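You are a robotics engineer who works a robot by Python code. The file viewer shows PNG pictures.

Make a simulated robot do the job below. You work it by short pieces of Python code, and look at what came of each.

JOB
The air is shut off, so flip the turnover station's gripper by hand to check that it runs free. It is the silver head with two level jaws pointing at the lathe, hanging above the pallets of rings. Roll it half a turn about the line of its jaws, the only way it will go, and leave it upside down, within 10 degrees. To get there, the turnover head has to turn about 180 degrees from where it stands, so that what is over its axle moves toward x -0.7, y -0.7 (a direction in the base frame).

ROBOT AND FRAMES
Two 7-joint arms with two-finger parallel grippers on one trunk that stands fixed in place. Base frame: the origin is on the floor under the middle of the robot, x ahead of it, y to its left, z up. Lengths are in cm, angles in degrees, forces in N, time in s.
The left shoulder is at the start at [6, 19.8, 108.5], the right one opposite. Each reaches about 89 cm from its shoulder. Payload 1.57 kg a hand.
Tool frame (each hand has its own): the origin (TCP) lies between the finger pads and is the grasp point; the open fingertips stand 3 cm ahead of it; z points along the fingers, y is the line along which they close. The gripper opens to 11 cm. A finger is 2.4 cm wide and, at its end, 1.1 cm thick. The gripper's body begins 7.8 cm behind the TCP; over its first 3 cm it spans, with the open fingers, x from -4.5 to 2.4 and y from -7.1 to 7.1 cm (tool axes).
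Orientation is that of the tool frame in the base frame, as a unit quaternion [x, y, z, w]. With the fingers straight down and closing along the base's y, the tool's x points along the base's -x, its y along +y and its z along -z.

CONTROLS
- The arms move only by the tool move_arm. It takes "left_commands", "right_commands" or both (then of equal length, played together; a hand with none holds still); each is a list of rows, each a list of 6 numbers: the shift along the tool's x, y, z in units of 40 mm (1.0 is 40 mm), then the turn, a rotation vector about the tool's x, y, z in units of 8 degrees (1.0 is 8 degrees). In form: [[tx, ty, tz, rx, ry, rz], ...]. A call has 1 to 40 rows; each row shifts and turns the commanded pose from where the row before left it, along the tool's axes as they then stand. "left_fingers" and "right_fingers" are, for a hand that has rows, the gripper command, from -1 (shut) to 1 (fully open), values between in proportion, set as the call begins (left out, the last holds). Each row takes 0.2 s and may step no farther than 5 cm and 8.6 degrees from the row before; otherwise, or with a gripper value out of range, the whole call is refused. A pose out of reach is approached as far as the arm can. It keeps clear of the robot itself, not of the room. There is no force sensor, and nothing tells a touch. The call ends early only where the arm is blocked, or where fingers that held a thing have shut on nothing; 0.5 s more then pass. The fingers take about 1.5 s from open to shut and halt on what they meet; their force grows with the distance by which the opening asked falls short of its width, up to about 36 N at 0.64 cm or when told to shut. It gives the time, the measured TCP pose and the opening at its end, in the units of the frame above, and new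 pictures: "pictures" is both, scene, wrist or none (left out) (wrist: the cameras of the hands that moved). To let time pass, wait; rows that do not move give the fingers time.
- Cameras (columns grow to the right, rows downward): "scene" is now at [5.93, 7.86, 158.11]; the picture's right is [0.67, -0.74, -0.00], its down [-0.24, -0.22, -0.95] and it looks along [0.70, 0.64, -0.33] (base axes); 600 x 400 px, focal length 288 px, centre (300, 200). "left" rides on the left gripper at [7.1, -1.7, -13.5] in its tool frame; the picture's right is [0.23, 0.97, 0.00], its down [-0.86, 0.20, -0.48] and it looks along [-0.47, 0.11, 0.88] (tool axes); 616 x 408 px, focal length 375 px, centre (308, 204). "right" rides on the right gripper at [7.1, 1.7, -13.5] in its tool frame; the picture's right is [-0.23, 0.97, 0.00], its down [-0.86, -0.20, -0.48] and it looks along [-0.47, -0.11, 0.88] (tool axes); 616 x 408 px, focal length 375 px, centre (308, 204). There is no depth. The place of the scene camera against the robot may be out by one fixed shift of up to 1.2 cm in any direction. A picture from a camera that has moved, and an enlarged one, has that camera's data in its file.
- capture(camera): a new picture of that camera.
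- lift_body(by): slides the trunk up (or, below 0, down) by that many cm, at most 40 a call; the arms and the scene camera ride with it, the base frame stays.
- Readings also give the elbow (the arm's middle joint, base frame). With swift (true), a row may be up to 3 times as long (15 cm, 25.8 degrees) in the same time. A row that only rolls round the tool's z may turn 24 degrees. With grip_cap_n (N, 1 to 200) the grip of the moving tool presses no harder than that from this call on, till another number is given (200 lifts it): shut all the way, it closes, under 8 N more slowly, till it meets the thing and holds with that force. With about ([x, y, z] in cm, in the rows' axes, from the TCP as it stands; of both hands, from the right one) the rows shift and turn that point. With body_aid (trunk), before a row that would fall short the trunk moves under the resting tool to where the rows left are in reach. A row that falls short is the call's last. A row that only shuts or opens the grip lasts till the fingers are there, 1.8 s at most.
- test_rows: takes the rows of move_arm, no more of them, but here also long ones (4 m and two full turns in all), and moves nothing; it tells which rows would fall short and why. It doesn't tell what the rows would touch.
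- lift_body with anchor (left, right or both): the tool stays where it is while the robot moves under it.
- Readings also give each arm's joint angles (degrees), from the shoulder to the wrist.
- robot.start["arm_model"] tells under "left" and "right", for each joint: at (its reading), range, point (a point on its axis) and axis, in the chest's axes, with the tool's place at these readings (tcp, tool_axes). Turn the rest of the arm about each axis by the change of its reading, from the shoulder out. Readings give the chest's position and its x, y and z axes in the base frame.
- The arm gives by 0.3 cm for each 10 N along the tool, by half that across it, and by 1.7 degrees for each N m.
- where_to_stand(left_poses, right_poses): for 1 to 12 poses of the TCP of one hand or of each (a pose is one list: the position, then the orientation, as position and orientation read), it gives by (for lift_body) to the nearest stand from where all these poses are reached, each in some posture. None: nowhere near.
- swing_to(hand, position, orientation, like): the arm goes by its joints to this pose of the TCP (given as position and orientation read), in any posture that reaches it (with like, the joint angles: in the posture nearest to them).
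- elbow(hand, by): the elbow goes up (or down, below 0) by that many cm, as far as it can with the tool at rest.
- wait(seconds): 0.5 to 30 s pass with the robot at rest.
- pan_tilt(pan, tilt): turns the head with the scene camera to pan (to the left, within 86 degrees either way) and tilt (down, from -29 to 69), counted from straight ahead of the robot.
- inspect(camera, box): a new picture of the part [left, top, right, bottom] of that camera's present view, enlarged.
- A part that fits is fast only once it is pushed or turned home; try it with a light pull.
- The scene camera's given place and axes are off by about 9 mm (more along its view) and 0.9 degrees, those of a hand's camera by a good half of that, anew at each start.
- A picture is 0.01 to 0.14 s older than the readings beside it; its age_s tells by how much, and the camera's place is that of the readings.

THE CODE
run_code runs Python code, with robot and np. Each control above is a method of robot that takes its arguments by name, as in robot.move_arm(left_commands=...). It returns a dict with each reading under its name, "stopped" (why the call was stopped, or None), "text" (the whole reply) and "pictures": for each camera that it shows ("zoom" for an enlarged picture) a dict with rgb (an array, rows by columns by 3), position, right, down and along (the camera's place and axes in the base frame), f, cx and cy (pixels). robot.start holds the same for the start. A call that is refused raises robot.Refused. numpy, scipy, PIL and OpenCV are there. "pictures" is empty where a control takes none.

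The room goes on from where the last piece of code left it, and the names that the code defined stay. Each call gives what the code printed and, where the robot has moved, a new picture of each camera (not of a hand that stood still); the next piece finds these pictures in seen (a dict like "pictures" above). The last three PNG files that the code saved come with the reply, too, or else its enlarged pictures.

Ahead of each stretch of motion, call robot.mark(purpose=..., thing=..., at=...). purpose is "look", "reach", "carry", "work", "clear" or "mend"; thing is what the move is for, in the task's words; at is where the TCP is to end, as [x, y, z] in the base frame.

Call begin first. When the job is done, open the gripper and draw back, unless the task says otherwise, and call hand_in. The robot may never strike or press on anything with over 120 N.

Request:
begin()

```text
The code runs in /workdir/runs/start0.
time_s: 0.0
left_position: [54.9, 19.75, 108.52]
left_orientation: [0.0, 1.0, -0.001, -0.001]
left_opening: 11.02
left_joint angles: [-30.0, 26.3, -28.5, 78.2, -7.9, 79.7, 5.3]
left_elbow: [21.51, 22.36, 135.61]
right_position: [54.8, -19.88, 108.6]
right_orientation: [-0.001, 1.0, 0.0, 0.0]
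right_opening: 11.01
right_joint angles: [-18.0, 24.4, -11.3, 78.2, -15.4, 80.7, 10.4]
right_elbow: [21.38, -25.05, 134.85]
trunk travel left (down, up): [-53.3, 5.7]
chest position: [0.15, 0.08, 108.53]
chest axes: [[1.0, 0.0, -0.002], [0.0, 1.0, 0.0], [0.002, 0.0, 1.0]]
head pan, tilt: [42.4, 19.0]
at 0 s; pictures: scene, right, left
```

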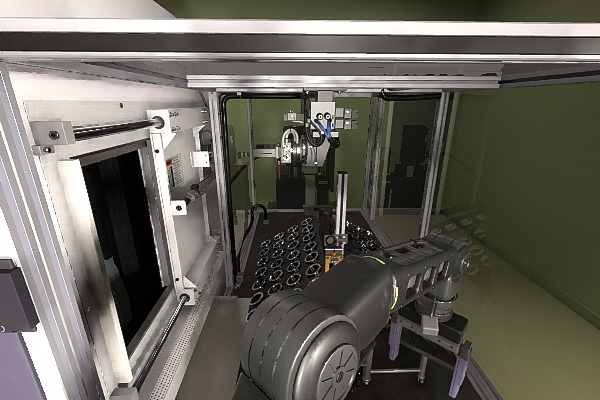

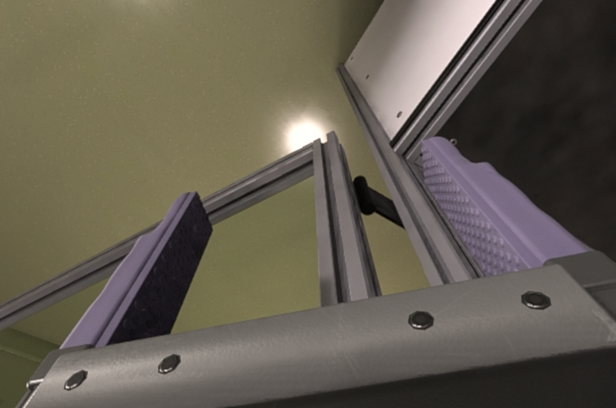

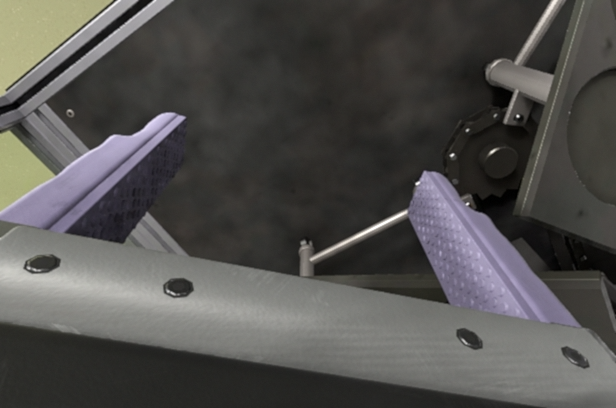

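```python
print(robot.start.keys())
print(robot.start['text'])
import json
print(robot.start['arm_model'])
r=robot.inspect(camera='scene', box=[230,85,380,215])
z=r['pictures']['zoom']
print({k:(v if k!='rgb' else v.shape) for k,v in z.items()})
r=robot.inspect(camera='scene', box=[245,115,335,185])
z2=r['pictures']['zoom']
print({k:(v if k!='rgb' else v.shape) for k,v in z2.items()})
r=robot.inspect(camera='scene', box=[170,60,470,310])
```

```text
dict_keys(['stopped', 'text', 'time_s', 'left_position', 'left_orientation', 'left_opening', 'left_joint angles', 'left_elbow', 'right_position', 'right_orientation', 'right_opening', 'right_joint angles', 'right_elbow', 'trunk travel left (down, up)', 'chest position', 'chest axes', 'head pan, tilt', 'pictures', 'arm_model'])
time_s: 0.0
left_position: [54.9, 19.75, 108.52]
left_orientation: [0.0, 1.0, -0.001, -0.001]
left_opening: 11.02
left_joint angles: [-30.0, 26.3, -28.5, 78.2, -7.9, 79.7, 5.3]
left_elbow: [21.51, 22.36, 135.61]
right_position: [54.8, -19.88, 108.6]
right_orientation: [-0.001, 1.0, 0.0, 0.0]
right_opening: 11.01
right_joint angles: [-18.0, 24.4, -11.3, 78.2, -15.4, 80.7, 10.4]
right_elbow: [21.38, -25.05, 134.85]
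trunk travel left (down, up): [-53.3, 5.7]
chest position: [0.15, 0.08, 108.53]
chest axes: [[1.0, 0.0, -0.002], [0.0, 1.0, 0.0], [0.002, 0.0, 1.0]]
head pan, tilt: [42.4, 19.0]
{'left': {'at': [-29.97, 26.34, -28.55, 78.24, -7.9, 79.65, 5.35], 'range': [[-129.0, 129.0], [-84.0, 118.0], [-147.0, 147.0], [2.0, 147.0], [-164.0, 164.0], [-81.0, 81.0], [-172.0, 172.0]], 'point': [[5.82, 14.35, -15.02], [5.79, 19.85, 0.03], [9.32, 20.76, 8.52], [20.89, 22.49, 26.99], [32.07, 21.94, 28.61], [54.4, 19.85, 24.6], [54.42, 19.85, 17.6]], 'axis': [[-0.0018, 0.3429, 0.9394], [0.5001, 0.8137, -0.2961], [-0.3826, -0.0991, -0.9186], [0.0681, 0.9885, -0.135], [-0.9801, 0.0916, 0.1764], [0.0931, 0.9957, 0.0002], [-0.0033, 0.0001, 1.0]], 'slides': [False, False, False, False, False, False, False], 'tcp': [54.48, 19.85, 0.3], 'tool_axes': [[-1.0, -0.0001, -0.0033], [-0.0001, 1.0, -0.0001], [0.0033, -0.0001, -1.0]]}, 'right': {'at': [-17.97, 24.41, -11.33, 78.24, -15.43, 80.72, 10.4], 'range': [[-129.0, 129.0], [-84.0, 118.0], [-147.0, 147.0], [2.0, 147.0], [-164.0, 164.0], [-81.0, 81.0], [-172.0, 172.0]], 'point': [[5.82, -14.34, -15.02], [5.79, -19.84, 0.04], [9.4, -21.62, 8.35], [21.12, -24.97, 26.5], [32.25, -23.9, 28.24], [54.37, -19.84, 24.65], [54.4, -19.84, 17.65]], 'axis': [[0.0018, 0.3429, -0.9394], [-0.3091, 0.8936, 0.3255], [0.3913, -0.1925, 0.8999], [-0.1327, 0.9559, 0.2622], [0.9713, 0.1781, -0.1578], [-0.1805, 0.9836, -0.0006], [0.0035, 0.0001, -1.0]], 'slides': [False, False, False, False, False, False, False], 'tcp': [54.46, -19.84, 0.35], 'tool_axes': [[-1.0, 0.0, -0.0035], [0.0, 1.0, 0.0001], [0.0035, 0.0001, -1.0]]}}
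{'position': array([  5.93,   7.86, 158.11]), 'right': array([ 0.6745, -0.7383, -0.0014]), 'down': array([-0.2417, -0.2191, -0.9453]), 'along': array([ 0.6976,  0.6379, -0.3263]), 'f': 884.6, 'cx': 284.6, 'cy': 353.8, 'age_s': 0.027, 'rgb': (400, 600, 3)}
{'position': array([  5.93,   7.86, 158.11]), 'right': array([ 0.6745, -0.7383, -0.0014]), 'down': array([-0.2417, -0.2191, -0.9453]), 'along': array([ 0.6976,  0.6379, -0.3263]), 'f': 1642.9, 'cx': 357.1, 'cy': 485.7, 'age_s': 0.027, 'rgb': (400, 600, 3)}
at 0 s; pictures: 002_zoom.png, 003_zoom.png, 004_zoom.png
```

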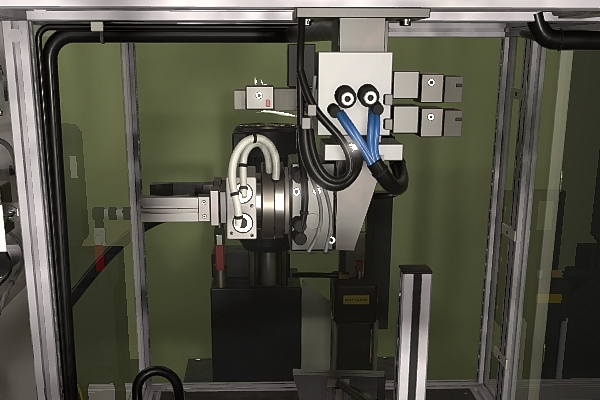

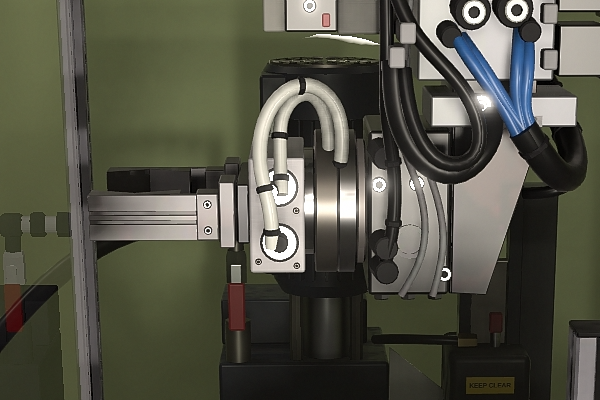

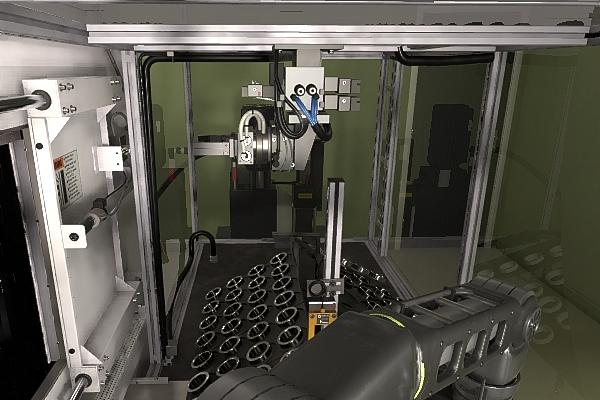

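```python
from PIL import Image
import cv2
P={}
def zoom(name,box,cam='scene',save=False):
    r=robot.inspect(camera=cam, box=box)
    z=r['pictures']['zoom']; P[name]=z
    return z
def show(name,fn=None,s=2,gain=1.0):
    im=P[name]['rgb'].astype(np.float32)
    im=255*(im/255)**(1/gain)
    im=cv2.resize(im,None,fx=s,fy=s,interpolation=cv2.INTER_CUBIC)
    Image.fromarray(np.clip(im,0,255).astype(np.uint8)).save(fn or name+'.png')
P['s0']=robot.start['pictures']['scene']
zoom('a_head',[240,118,340,185])
zoom('a_top',[270,85,370,152])
zoom('a_left',[160,85,310,185])
zoom('a_low',[260,160,410,260])
show('a_head',gain=1.4);show('a_left',gain=1.4);show('s0',gain=1.5)
for k in P: print(k,P[k]['f'],P[k]['cx'],P[k]['cy'])
```

```text
s0 287.5 300.0 200.0
a_head 1716.5 359.7 489.6
a_top 1716.5 180.6 686.6
a_left 1150.0 560.0 460.0
a_low 1150.0 160.0 160.0
at 0 s; pictures: a_head.png, a_left.png, s0.png
```

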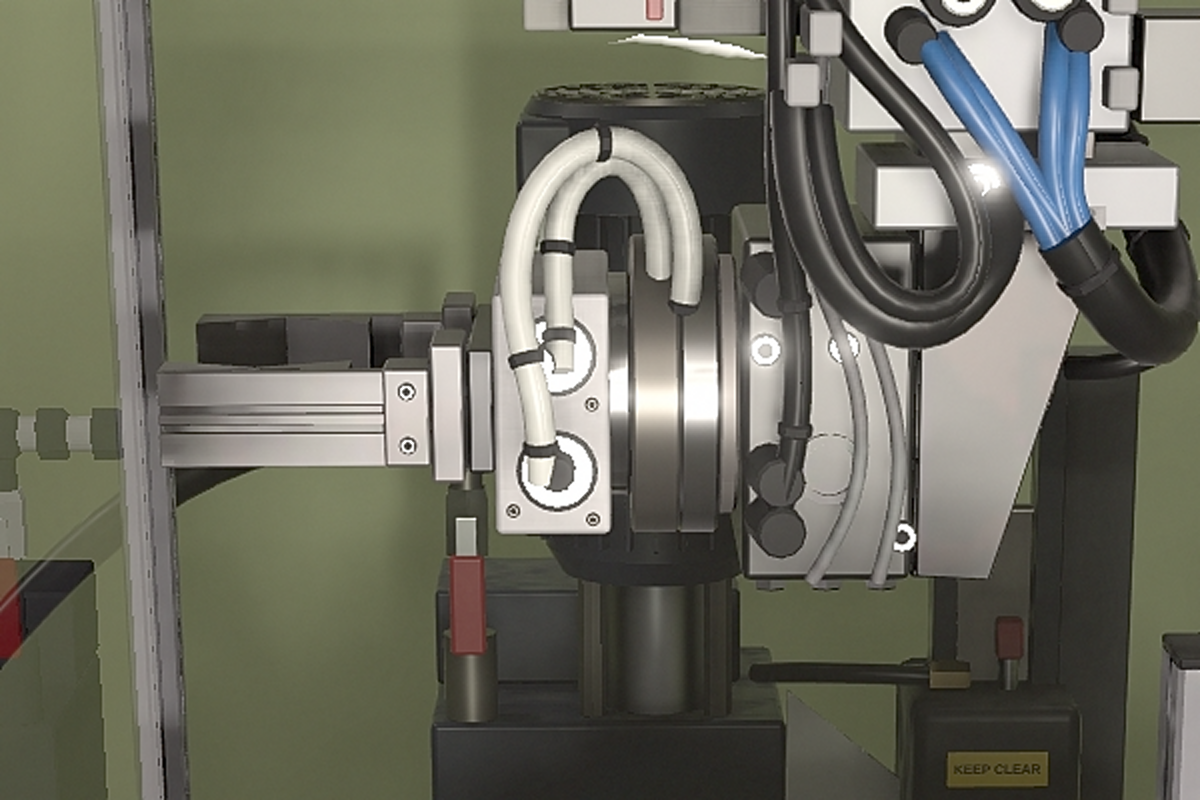

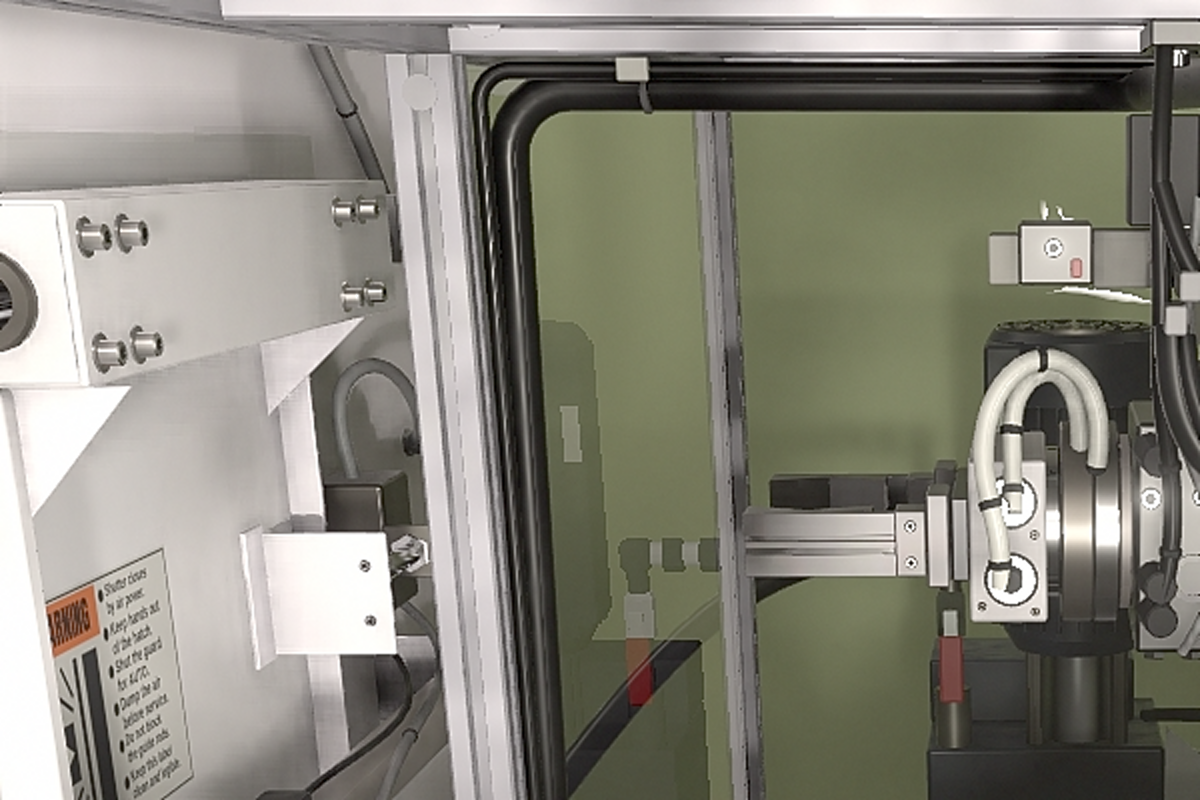

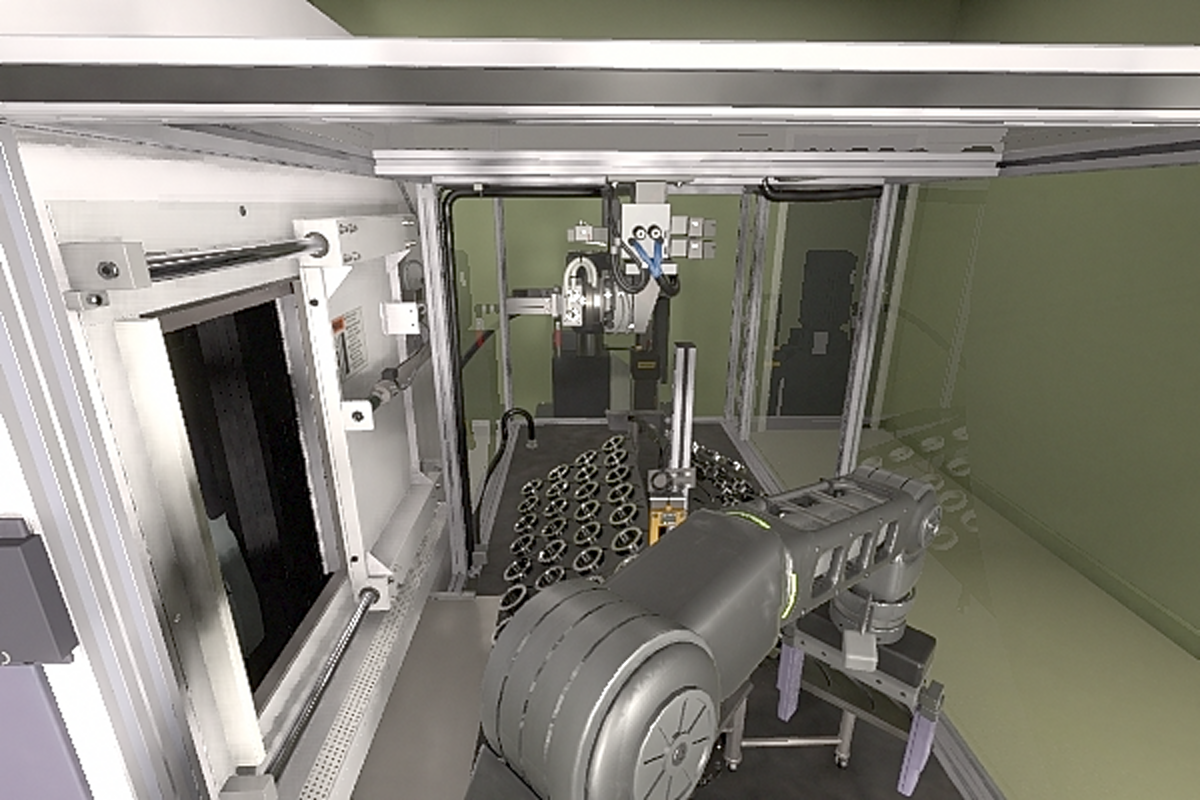

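```python
boxes={'head':[240,118,340,185],'top':[270,85,370,152],'left':[160,85,310,185],'low':[260,160,410,260],
'lathe':[20,90,245,240],'lathe2':[20,220,290,400],'beam':[150,10,390,170],'right':[340,50,565,200]}
for k,b in boxes.items(): zoom('a_'+k,b)
robot.mark(purpose='look',thing='turnover head',at=[54.9,19.75,113.5])
r=robot.lift_body(by=5.2)
print(r['text'])
for k,b in boxes.items(): zoom('b_'+k,b)
P['s1']=robot.capture(camera='scene')['pictures']['scene']
for k in ['a_head','b_head']: print({a:b for a,b in P[k].items() if a!='rgb'})
show('b_head',gain=1.4)
```

```text
time_s: 1.2
left_position: [54.91, 19.78, 113.62]
left_orientation: [0.0, 1.0, -0.001, -0.001]
left_opening: 11.02
left_joint angles: [-29.8, 26.4, -28.4, 78.1, -7.9, 79.8, 5.3]
left_elbow: [21.22, 22.58, 140.66]
right_position: [54.93, -19.84, 113.71]
right_orientation: [-0.001, 1.0, 0.0, -0.001]
right_opening: 11.01
right_joint angles: [-17.9, 24.5, -11.3, 78.1, -15.4, 80.8, 10.4]
right_elbow: [21.0, -24.95, 139.98]
trunk travel left (down, up): [-58.5, 0.5]
chest position: [0.16, -0.0, 113.53]
chest axes: [[1.0, 0.0, -0.0021], [0.0, 1.0, 0.0], [0.0021, 0.0, 1.0]]
head pan, tilt: [42.4, 19.0]
{'position': array([  5.93,   7.86, 158.11]), 'right': array([ 0.6745, -0.7383, -0.0014]), 'down': array([-0.2417, -0.2191, -0.9453]), 'along': array([ 0.6976,  0.6379, -0.3263]), 'f': 1716.5, 'cx': 359.7, 'cy': 489.6, 'age_s': 0.027}
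{'position': array([  5.96,   7.86, 163.28]), 'right': array([ 0.6745, -0.7383, -0.0014]), 'down': array([-0.2419, -0.2191, -0.9452]), 'along': array([ 0.6975,  0.6379, -0.3264]), 'f': 1716.5, 'cx': 359.7, 'cy': 489.6, 'age_s': 0.052}
at 1 s; pictures: scene, right, left, b_head.png
```

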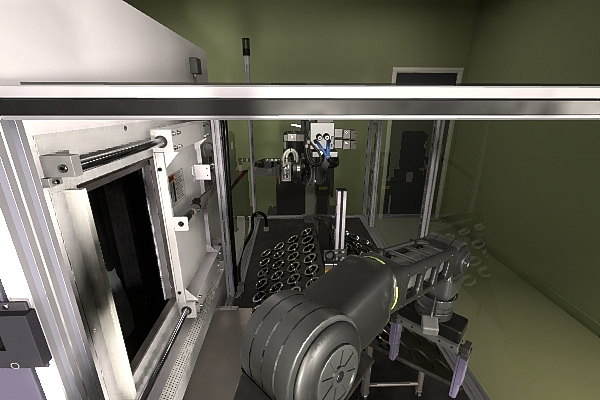

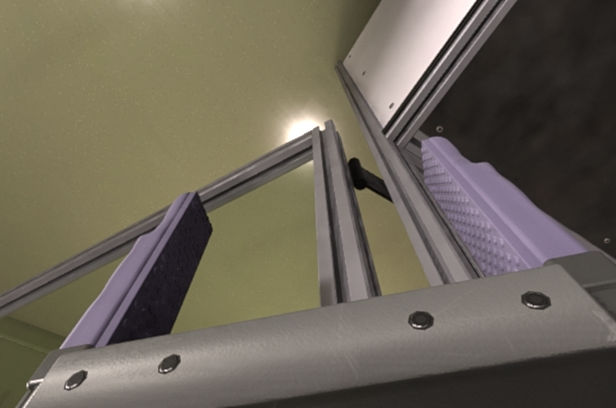

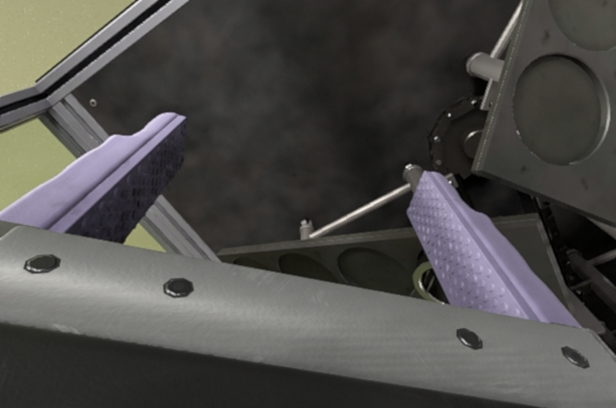

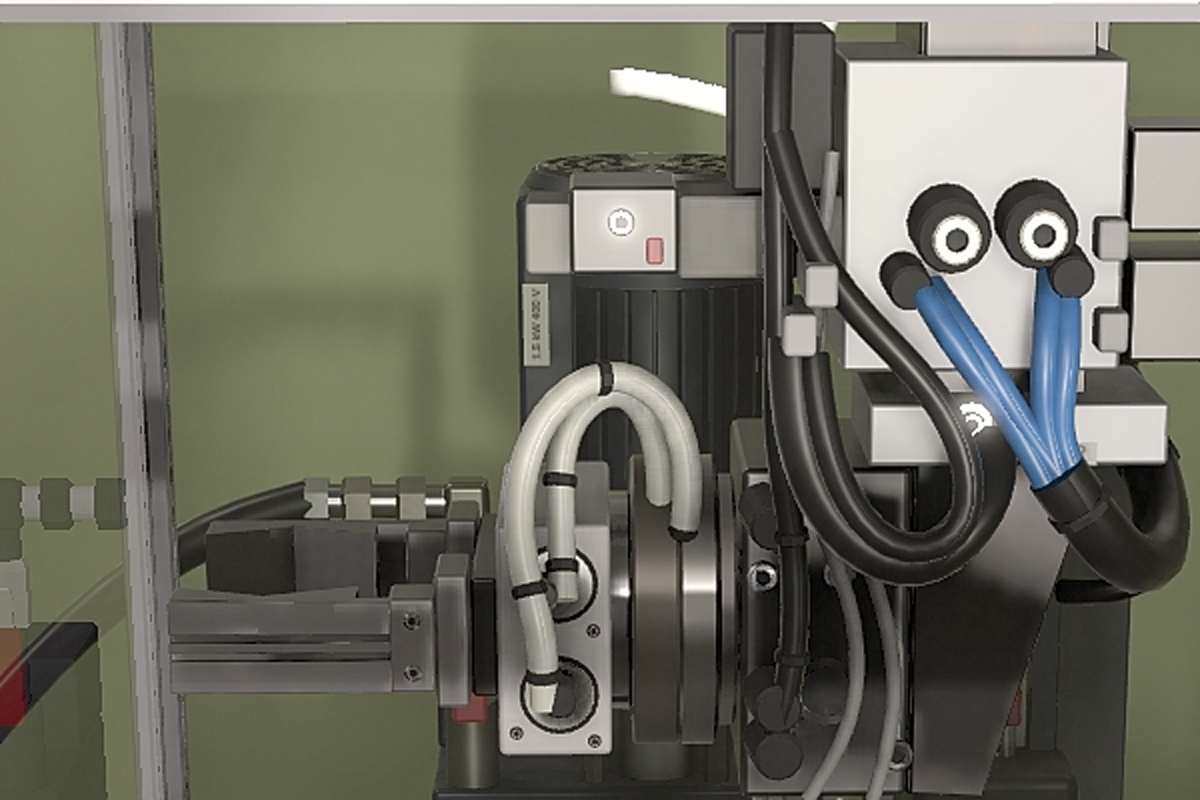

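```python
def ray(p,u,v,s=1):
    if isinstance(p,str): p=P[p]
    u=(u+0.5)/s-0.5 if s!=1 else u; v=(v+0.5)/s-0.5 if s!=1 else v
    d=np.array(p['along'])+np.array(p['right'])*(u-p['cx'])/p['f']+np.array(p['down'])*(v-p['cy'])/p['f']
    return np.array(p['position'],float),d/np.linalg.norm(d)
def tri(*rays):
    A=np.zeros((3,3));b=np.zeros(3)
    for o,d in rays:
        M=np.eye(3)-np.outer(d,d);A+=M;b+=M@o
    x=np.linalg.solve(A,b)
    return x,max(np.linalg.norm(np.cross(x-o,d)) for o,d in rays)
def proj(p,X):
    if isinstance(p,str): p=P[p]
    d=np.asarray(X,float)-p['position']
    z=d@p['along']
    return np.stack([p['cx']+p['f']*(d@p['right'])/z,p['cy']+p['f']*(d@p['down'])/z],-1)
np.set_printoptions(precision=2,suppress=True,linewidth=160)
pts={'jaw screw top':((407,391),(412,621)),'jaw screw bot':((408,446),(413,673)),'body BL':((513,511),(516,734)),'body BR':((593,519),(595,741)),'body MR':((592,404),(593,631)),
'near tip bot':((163,465),(172,692)),'far tip top':((197,320),(206,530)),'tie':((604,142),(605,378)),'act screw':((765,350),(763,576)),'act screw2':((903,537),(899,755)),'plate corner':((1177,227),(1167,463))}
for k,(a,b) in pts.items():
    print(k,*tri(ray('a_head',*a,2),ray('b_head',*b,2)))
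show('a_beam',gain=1.3);show('b_beam',gain=1.3);show('s1',gain=1.5)
```

```text
jaw screw top [ 57.09  63.96 145.72] 0.01510039899035135
jaw screw bot [ 57.22  64.13 144.47] 0.014516817728687459
body BL [ 59.07  62.74 142.92] 0.01144785750505131
body BR [ 60.45  61.57 142.69] 0.003433031597669309
body MR [ 60.42  61.54 145.29] 0.015100843328927707
near tip bot [ 53.37  67.96 144.1 ] 0.028593759474682685
far tip top [ 59.42  73.97 146.06] 0.010758028540853786
tie [ 61.18  61.81 150.91] 0.01192558960572575
act screw [ 63.87  59.45 146.31] 0.0073800923528452795
act screw2 [ 66.07  57.15 142.03] 0.002000631985979712
plate corner [ 68.72  51.76 149.2 ] 0.004544365427562533
at 1 s; pictures: a_beam.png, b_beam.png, s1.png
```

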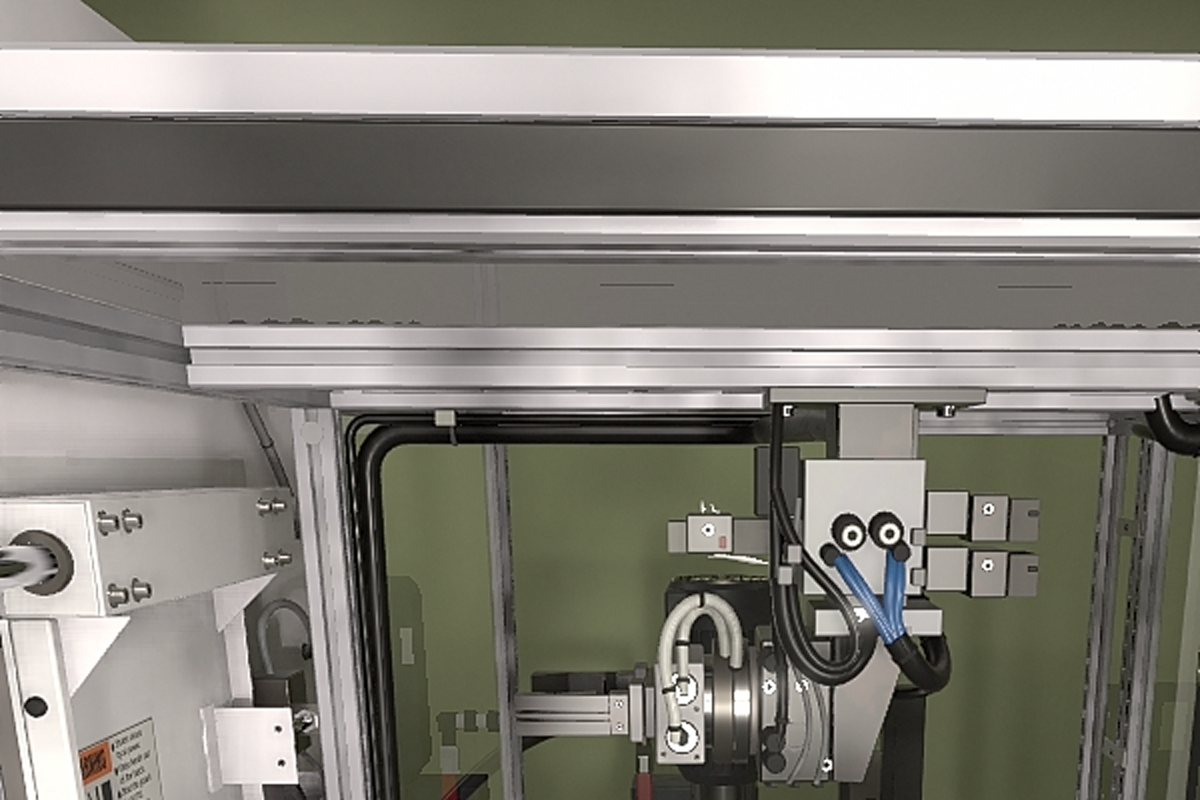

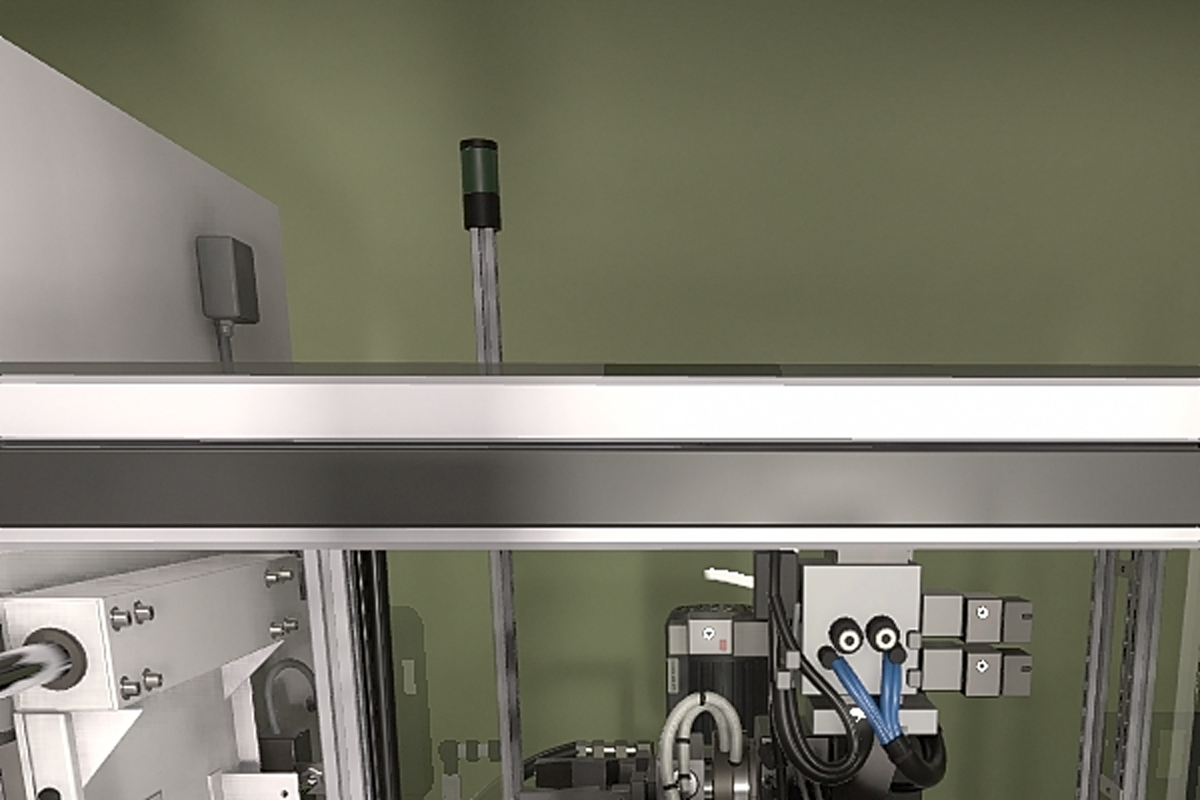

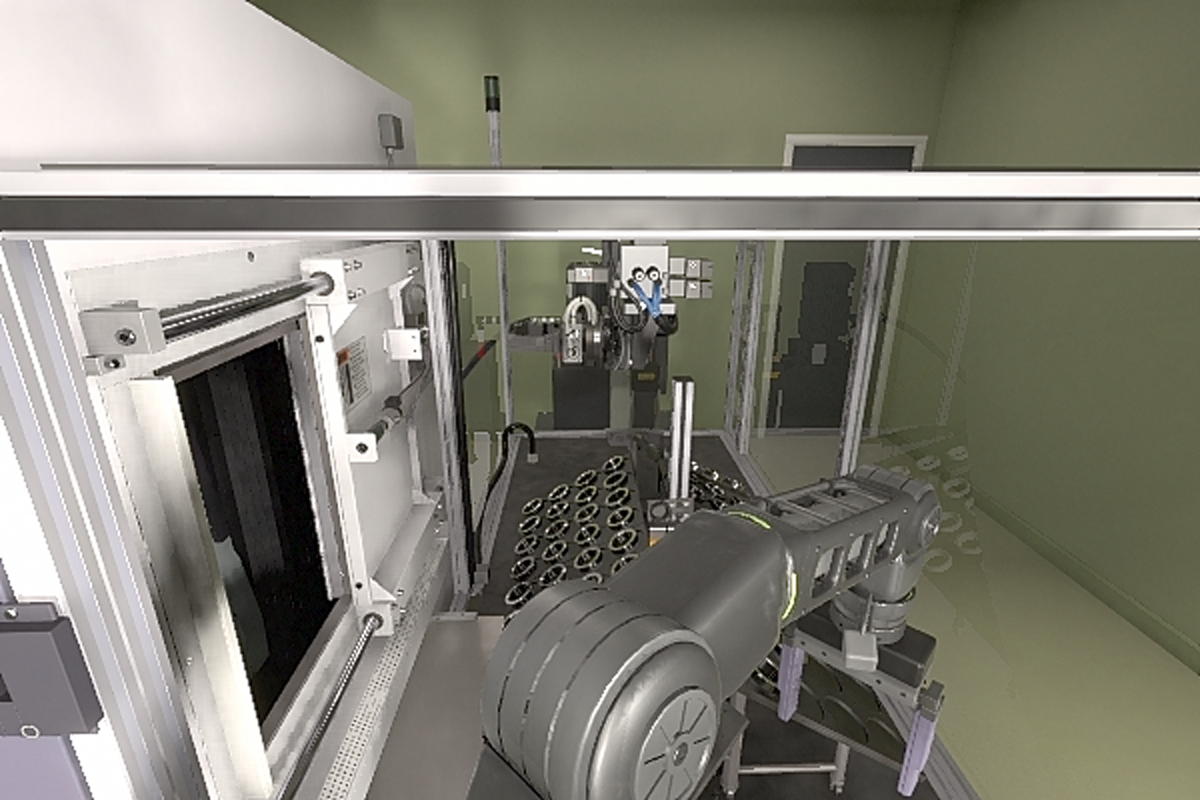

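```python
Uv=np.array([1,1,0])/np.sqrt(2);Av=np.array([-1,1,0])/np.sqrt(2);Zv=np.array([0,0,1.])
C=np.stack([Uv,Av,Zv])  # base->cell
def cell(x): return np.asarray(x)@C.T
def base(c): return np.asarray(c,float)@C
pts.update({'flange centre':((660,383),(660,598)),'body far top':((607,251),(607,463)),'body near top':((608,295),(609,526)),'body near bot':((610,533),(610,754)),
'far base top far':((445,293),(449,503)),'near base top near':((432,346),(437,578)),'near base bot':((435,480),(441,706)),'far tip far top':((203,314),(211,521)),'near tip top':((159,374),(168,605))})
for k,(a,b) in pts.items():
    x,e=tri(ray('a_head',*a,2),ray('b_head',*b,2));print(k,cell(x),round(e,2))
def pair(k,gain=1.4):
    im=np.vstack([P['a_'+k]['rgb'],P['b_'+k]['rgb']]).astype(np.float32)
    im=255*(im/255)**(1/gain)
    im=cv2.resize(im,None,fx=1.5,fy=1.5,interpolation=cv2.INTER_CUBIC)
    Image.fromarray(np.clip(im,0,255).astype(np.uint8)).save('pair_'+k+'.png')
zoom('b_jaw',[250,150,295,180])
pair('low');pair('lathe');show('b_jaw',gain=1.7)
```

```text
jaw screw top [ 85.59   4.86 145.72] 0.02
jaw screw bot [ 85.81   4.89 144.47] 0.01
body BL [ 86.14   2.59 142.92] 0.01
body BR [ 86.29   0.79 142.69] 0.0
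body MR [ 86.23   0.79 145.29] 0.02
near tip bot [ 85.8   10.32 144.1 ] 0.03
far tip top [ 94.32  10.29 146.06] 0.01
tie [ 86.96   0.44 150.91] 0.01
act screw [ 87.19  -3.12 146.31] 0.01
act screw2 [ 87.13  -6.31 142.03] 0.0
plate corner [ 85.19 -11.99 149.2 ] 0.0
flange centre [ 90.84  -0.86 145.  ] 0.01
body far top [ 94.14   0.33 147.67] 0.02
body near top [ 86.44   0.4  147.66] 0.01
body near bot [ 86.41   0.43 142.34] 0.02
far base top far [ 94.47   4.27 146.65] 0.01
near base top near [ 85.54   4.28 146.71] 0.01
near base bot [ 85.63   4.29 143.74] 0.0
far tip far top [ 95.66  10.29 146.02] 0.02
near tip top [ 85.76  10.3  146.11] 0.03
at 1 s; pictures: pair_low.png, pair_lathe.png, b_jaw.png
```

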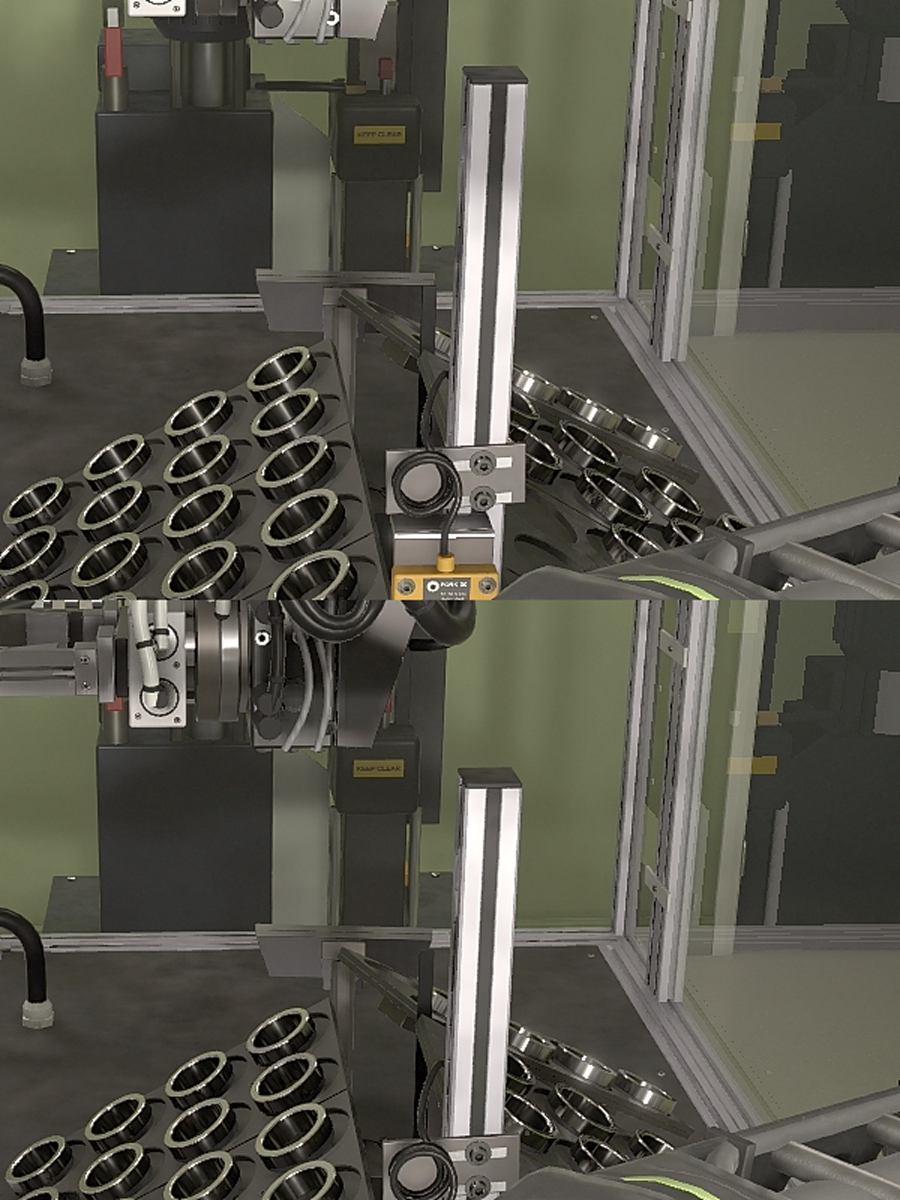

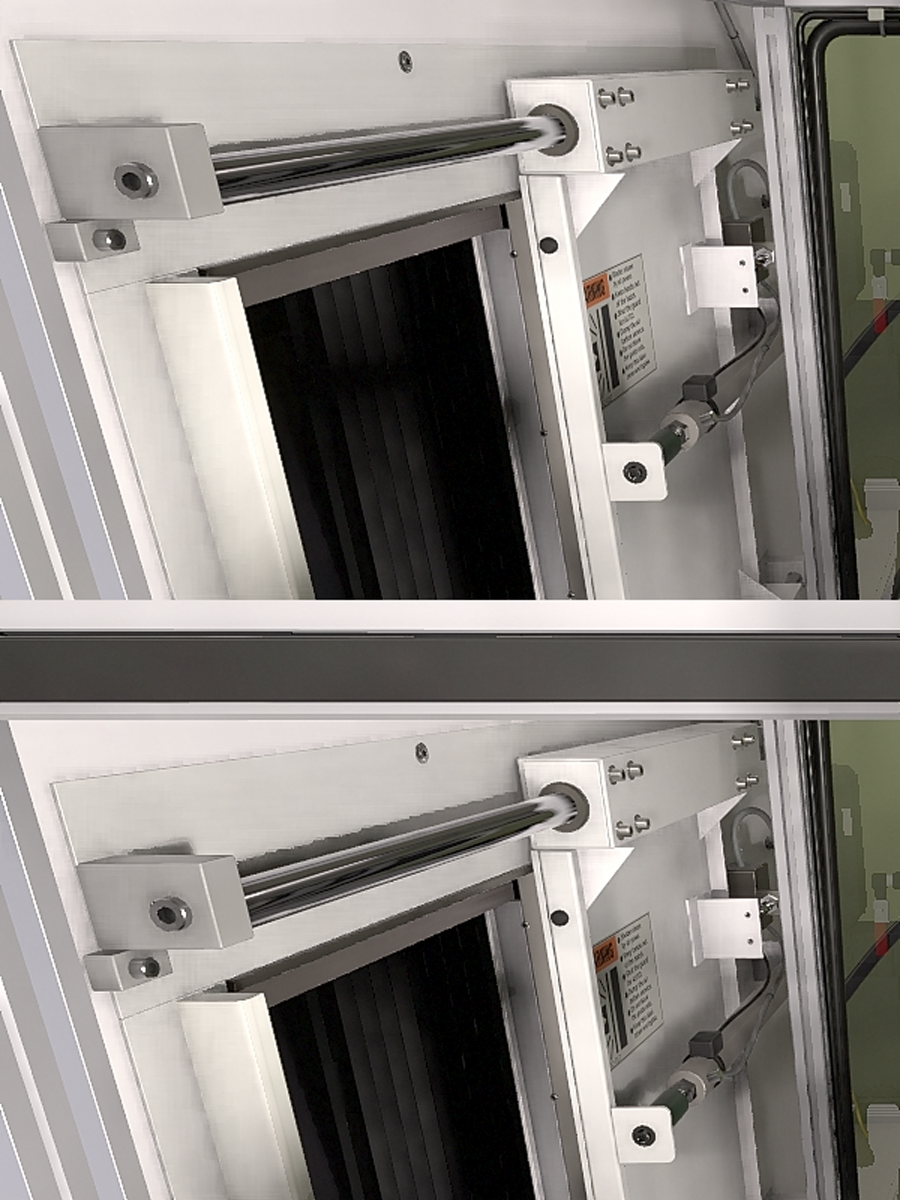

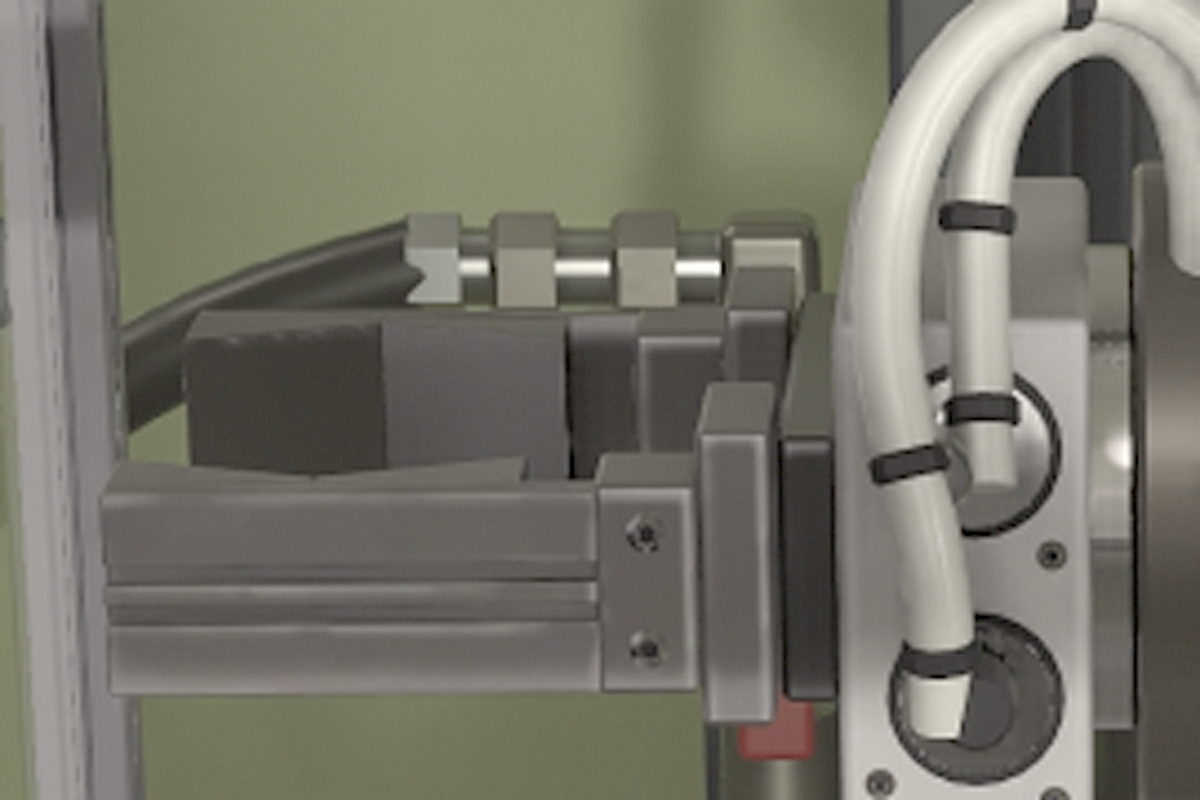

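```python
def tp(k,name,a,b):
    x,e=tri(ray('a_'+k,*a,1.5),ray('b_'+k,b[0],b[1]-600,1.5));print(name,cell(x),round(e,2))
tp('low','post top L',(466,82),(461,787));tp('low','post top R',(528,83),(521,788))
tp('low','plate TL',(386,450),(384,1140));tp('low','bolt',(483,464),(476,1153));tp('low','ring',(282,368),(281,1029));tp('low','ring2',(303,509),(301,1178))
tp('lathe','block near',(130,180),(166,913));tp('lathe','block corner',(205,125),(233,856));tp('lathe','carriage corner',(590,80),(600,759));tp('lathe','tab',(634,472),(643,1135));tp('lathe','tab corner',(667,498),(675,1160));tp('lathe','bracket',(742,263),(748,915));tp('lathe','wall screw',(405,62),(421,752))
for nm,a,b in [('beam bottom front',(600,236),(600,545)),('beam top',(600,50),(600,380))]:
    x,e=tri(ray('a_beam',*a,2),ray('b_beam',*b,2));print(nm,cell(x),e)
def onz(p,u,v,z,s=1):
    o,d=ray(p,u,v,s);return cell(o+d*(z-o[2])/d[2])
for nm,uv in {'near outer tip':(103,497),'near inner tip':(117,461),'near V':(312,477),'near V end':(522,457),'near bar inner':(560,480),'near outer root':(594,493),'far inner tip':(186,347),'far outer tip':(198,312),'far V':(382,322),'far outer root':(630,312),'blk outer':(690,487),'blk inner':(690,454),'far blk inner':(720,338),'far blk outer':(720,308)}.items():
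    print(nm,onz('b_jaw',*uv,146.1,2))
for nm,uv in {'base outer':(768,434),'base inner':(772,383),'far base inner':(785,310),'far base outer':(793,267)}.items():
    print(nm,onz('b_jaw',*uv,146.65,2))
for nm,uv in {'body near':(1084,320),'body far':(1084,179)}.items():
    print(nm,onz('b_jaw',*uv,147.67,2))
pair('lathe2');pair('right')
```

```text
post top L [ 88.26 -12.77 138.67] 0.01
post top R [ 88.07 -15.65 138.64] 0.02
plate TL [ 89.1   -9.64 119.24] 0.02
bolt [ 89.07 -14.57 118.35] 0.06
ring [131.79  -7.28 105.49] 0.02
ring2 [111.24  -7.25 104.22] 0.04
block near [ 56.11  37.09 153.23] 0.0
block corner [ 58.21  35.36 155.11] 0.07
carriage corner [ 91.96  33.25 155.83] 0.03
tab [ 92.47  34.36 127.62] 0.0
tab corner [ 92.46  32.19 125.47] 0.02
bracket [122.67  33.1  137.95] 0.02
wall screw [ 82.91  40.28 157.12] 0.03
beam bottom front [ 37.43   2.8  161.69] 0.08045636903603699
beam top [ 37.6    2.71 164.54] 0.08022033474530436
near outer tip [ 85.82  10.32 146.1 ]
near inner tip [ 87.48  10.35 146.1 ]
near V [ 86.63   8.29 146.1 ]
near V end [ 87.45   6.21 146.1 ]
near bar inner [ 86.36   5.77 146.1 ]
near outer root [ 85.75   5.4  146.1 ]
far inner tip [ 93.18  10.19 146.1 ]
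far outer tip [ 95.1   10.24 146.1 ]
far V [ 94.44   8.15 146.1 ]
far outer root [ 94.85   5.41 146.1 ]
blk outer [ 85.97   4.44 146.1 ]
blk inner [ 87.5    4.49 146.1 ]
far blk inner [ 93.37   4.36 146.1 ]
far blk outer [ 95.02   4.41 146.1 ]
base outer [ 85.9    3.64 146.65]
base inner [ 88.36   3.66 146.65]
far base inner [ 92.15   3.61 146.65]
far base outer [ 94.54   3.57 146.65]
body near [ 86.43   0.44 147.67]
body far [ 94.18   0.32 147.67]
at 1 s; pictures: pair_lathe2.png, pair_right.png
```

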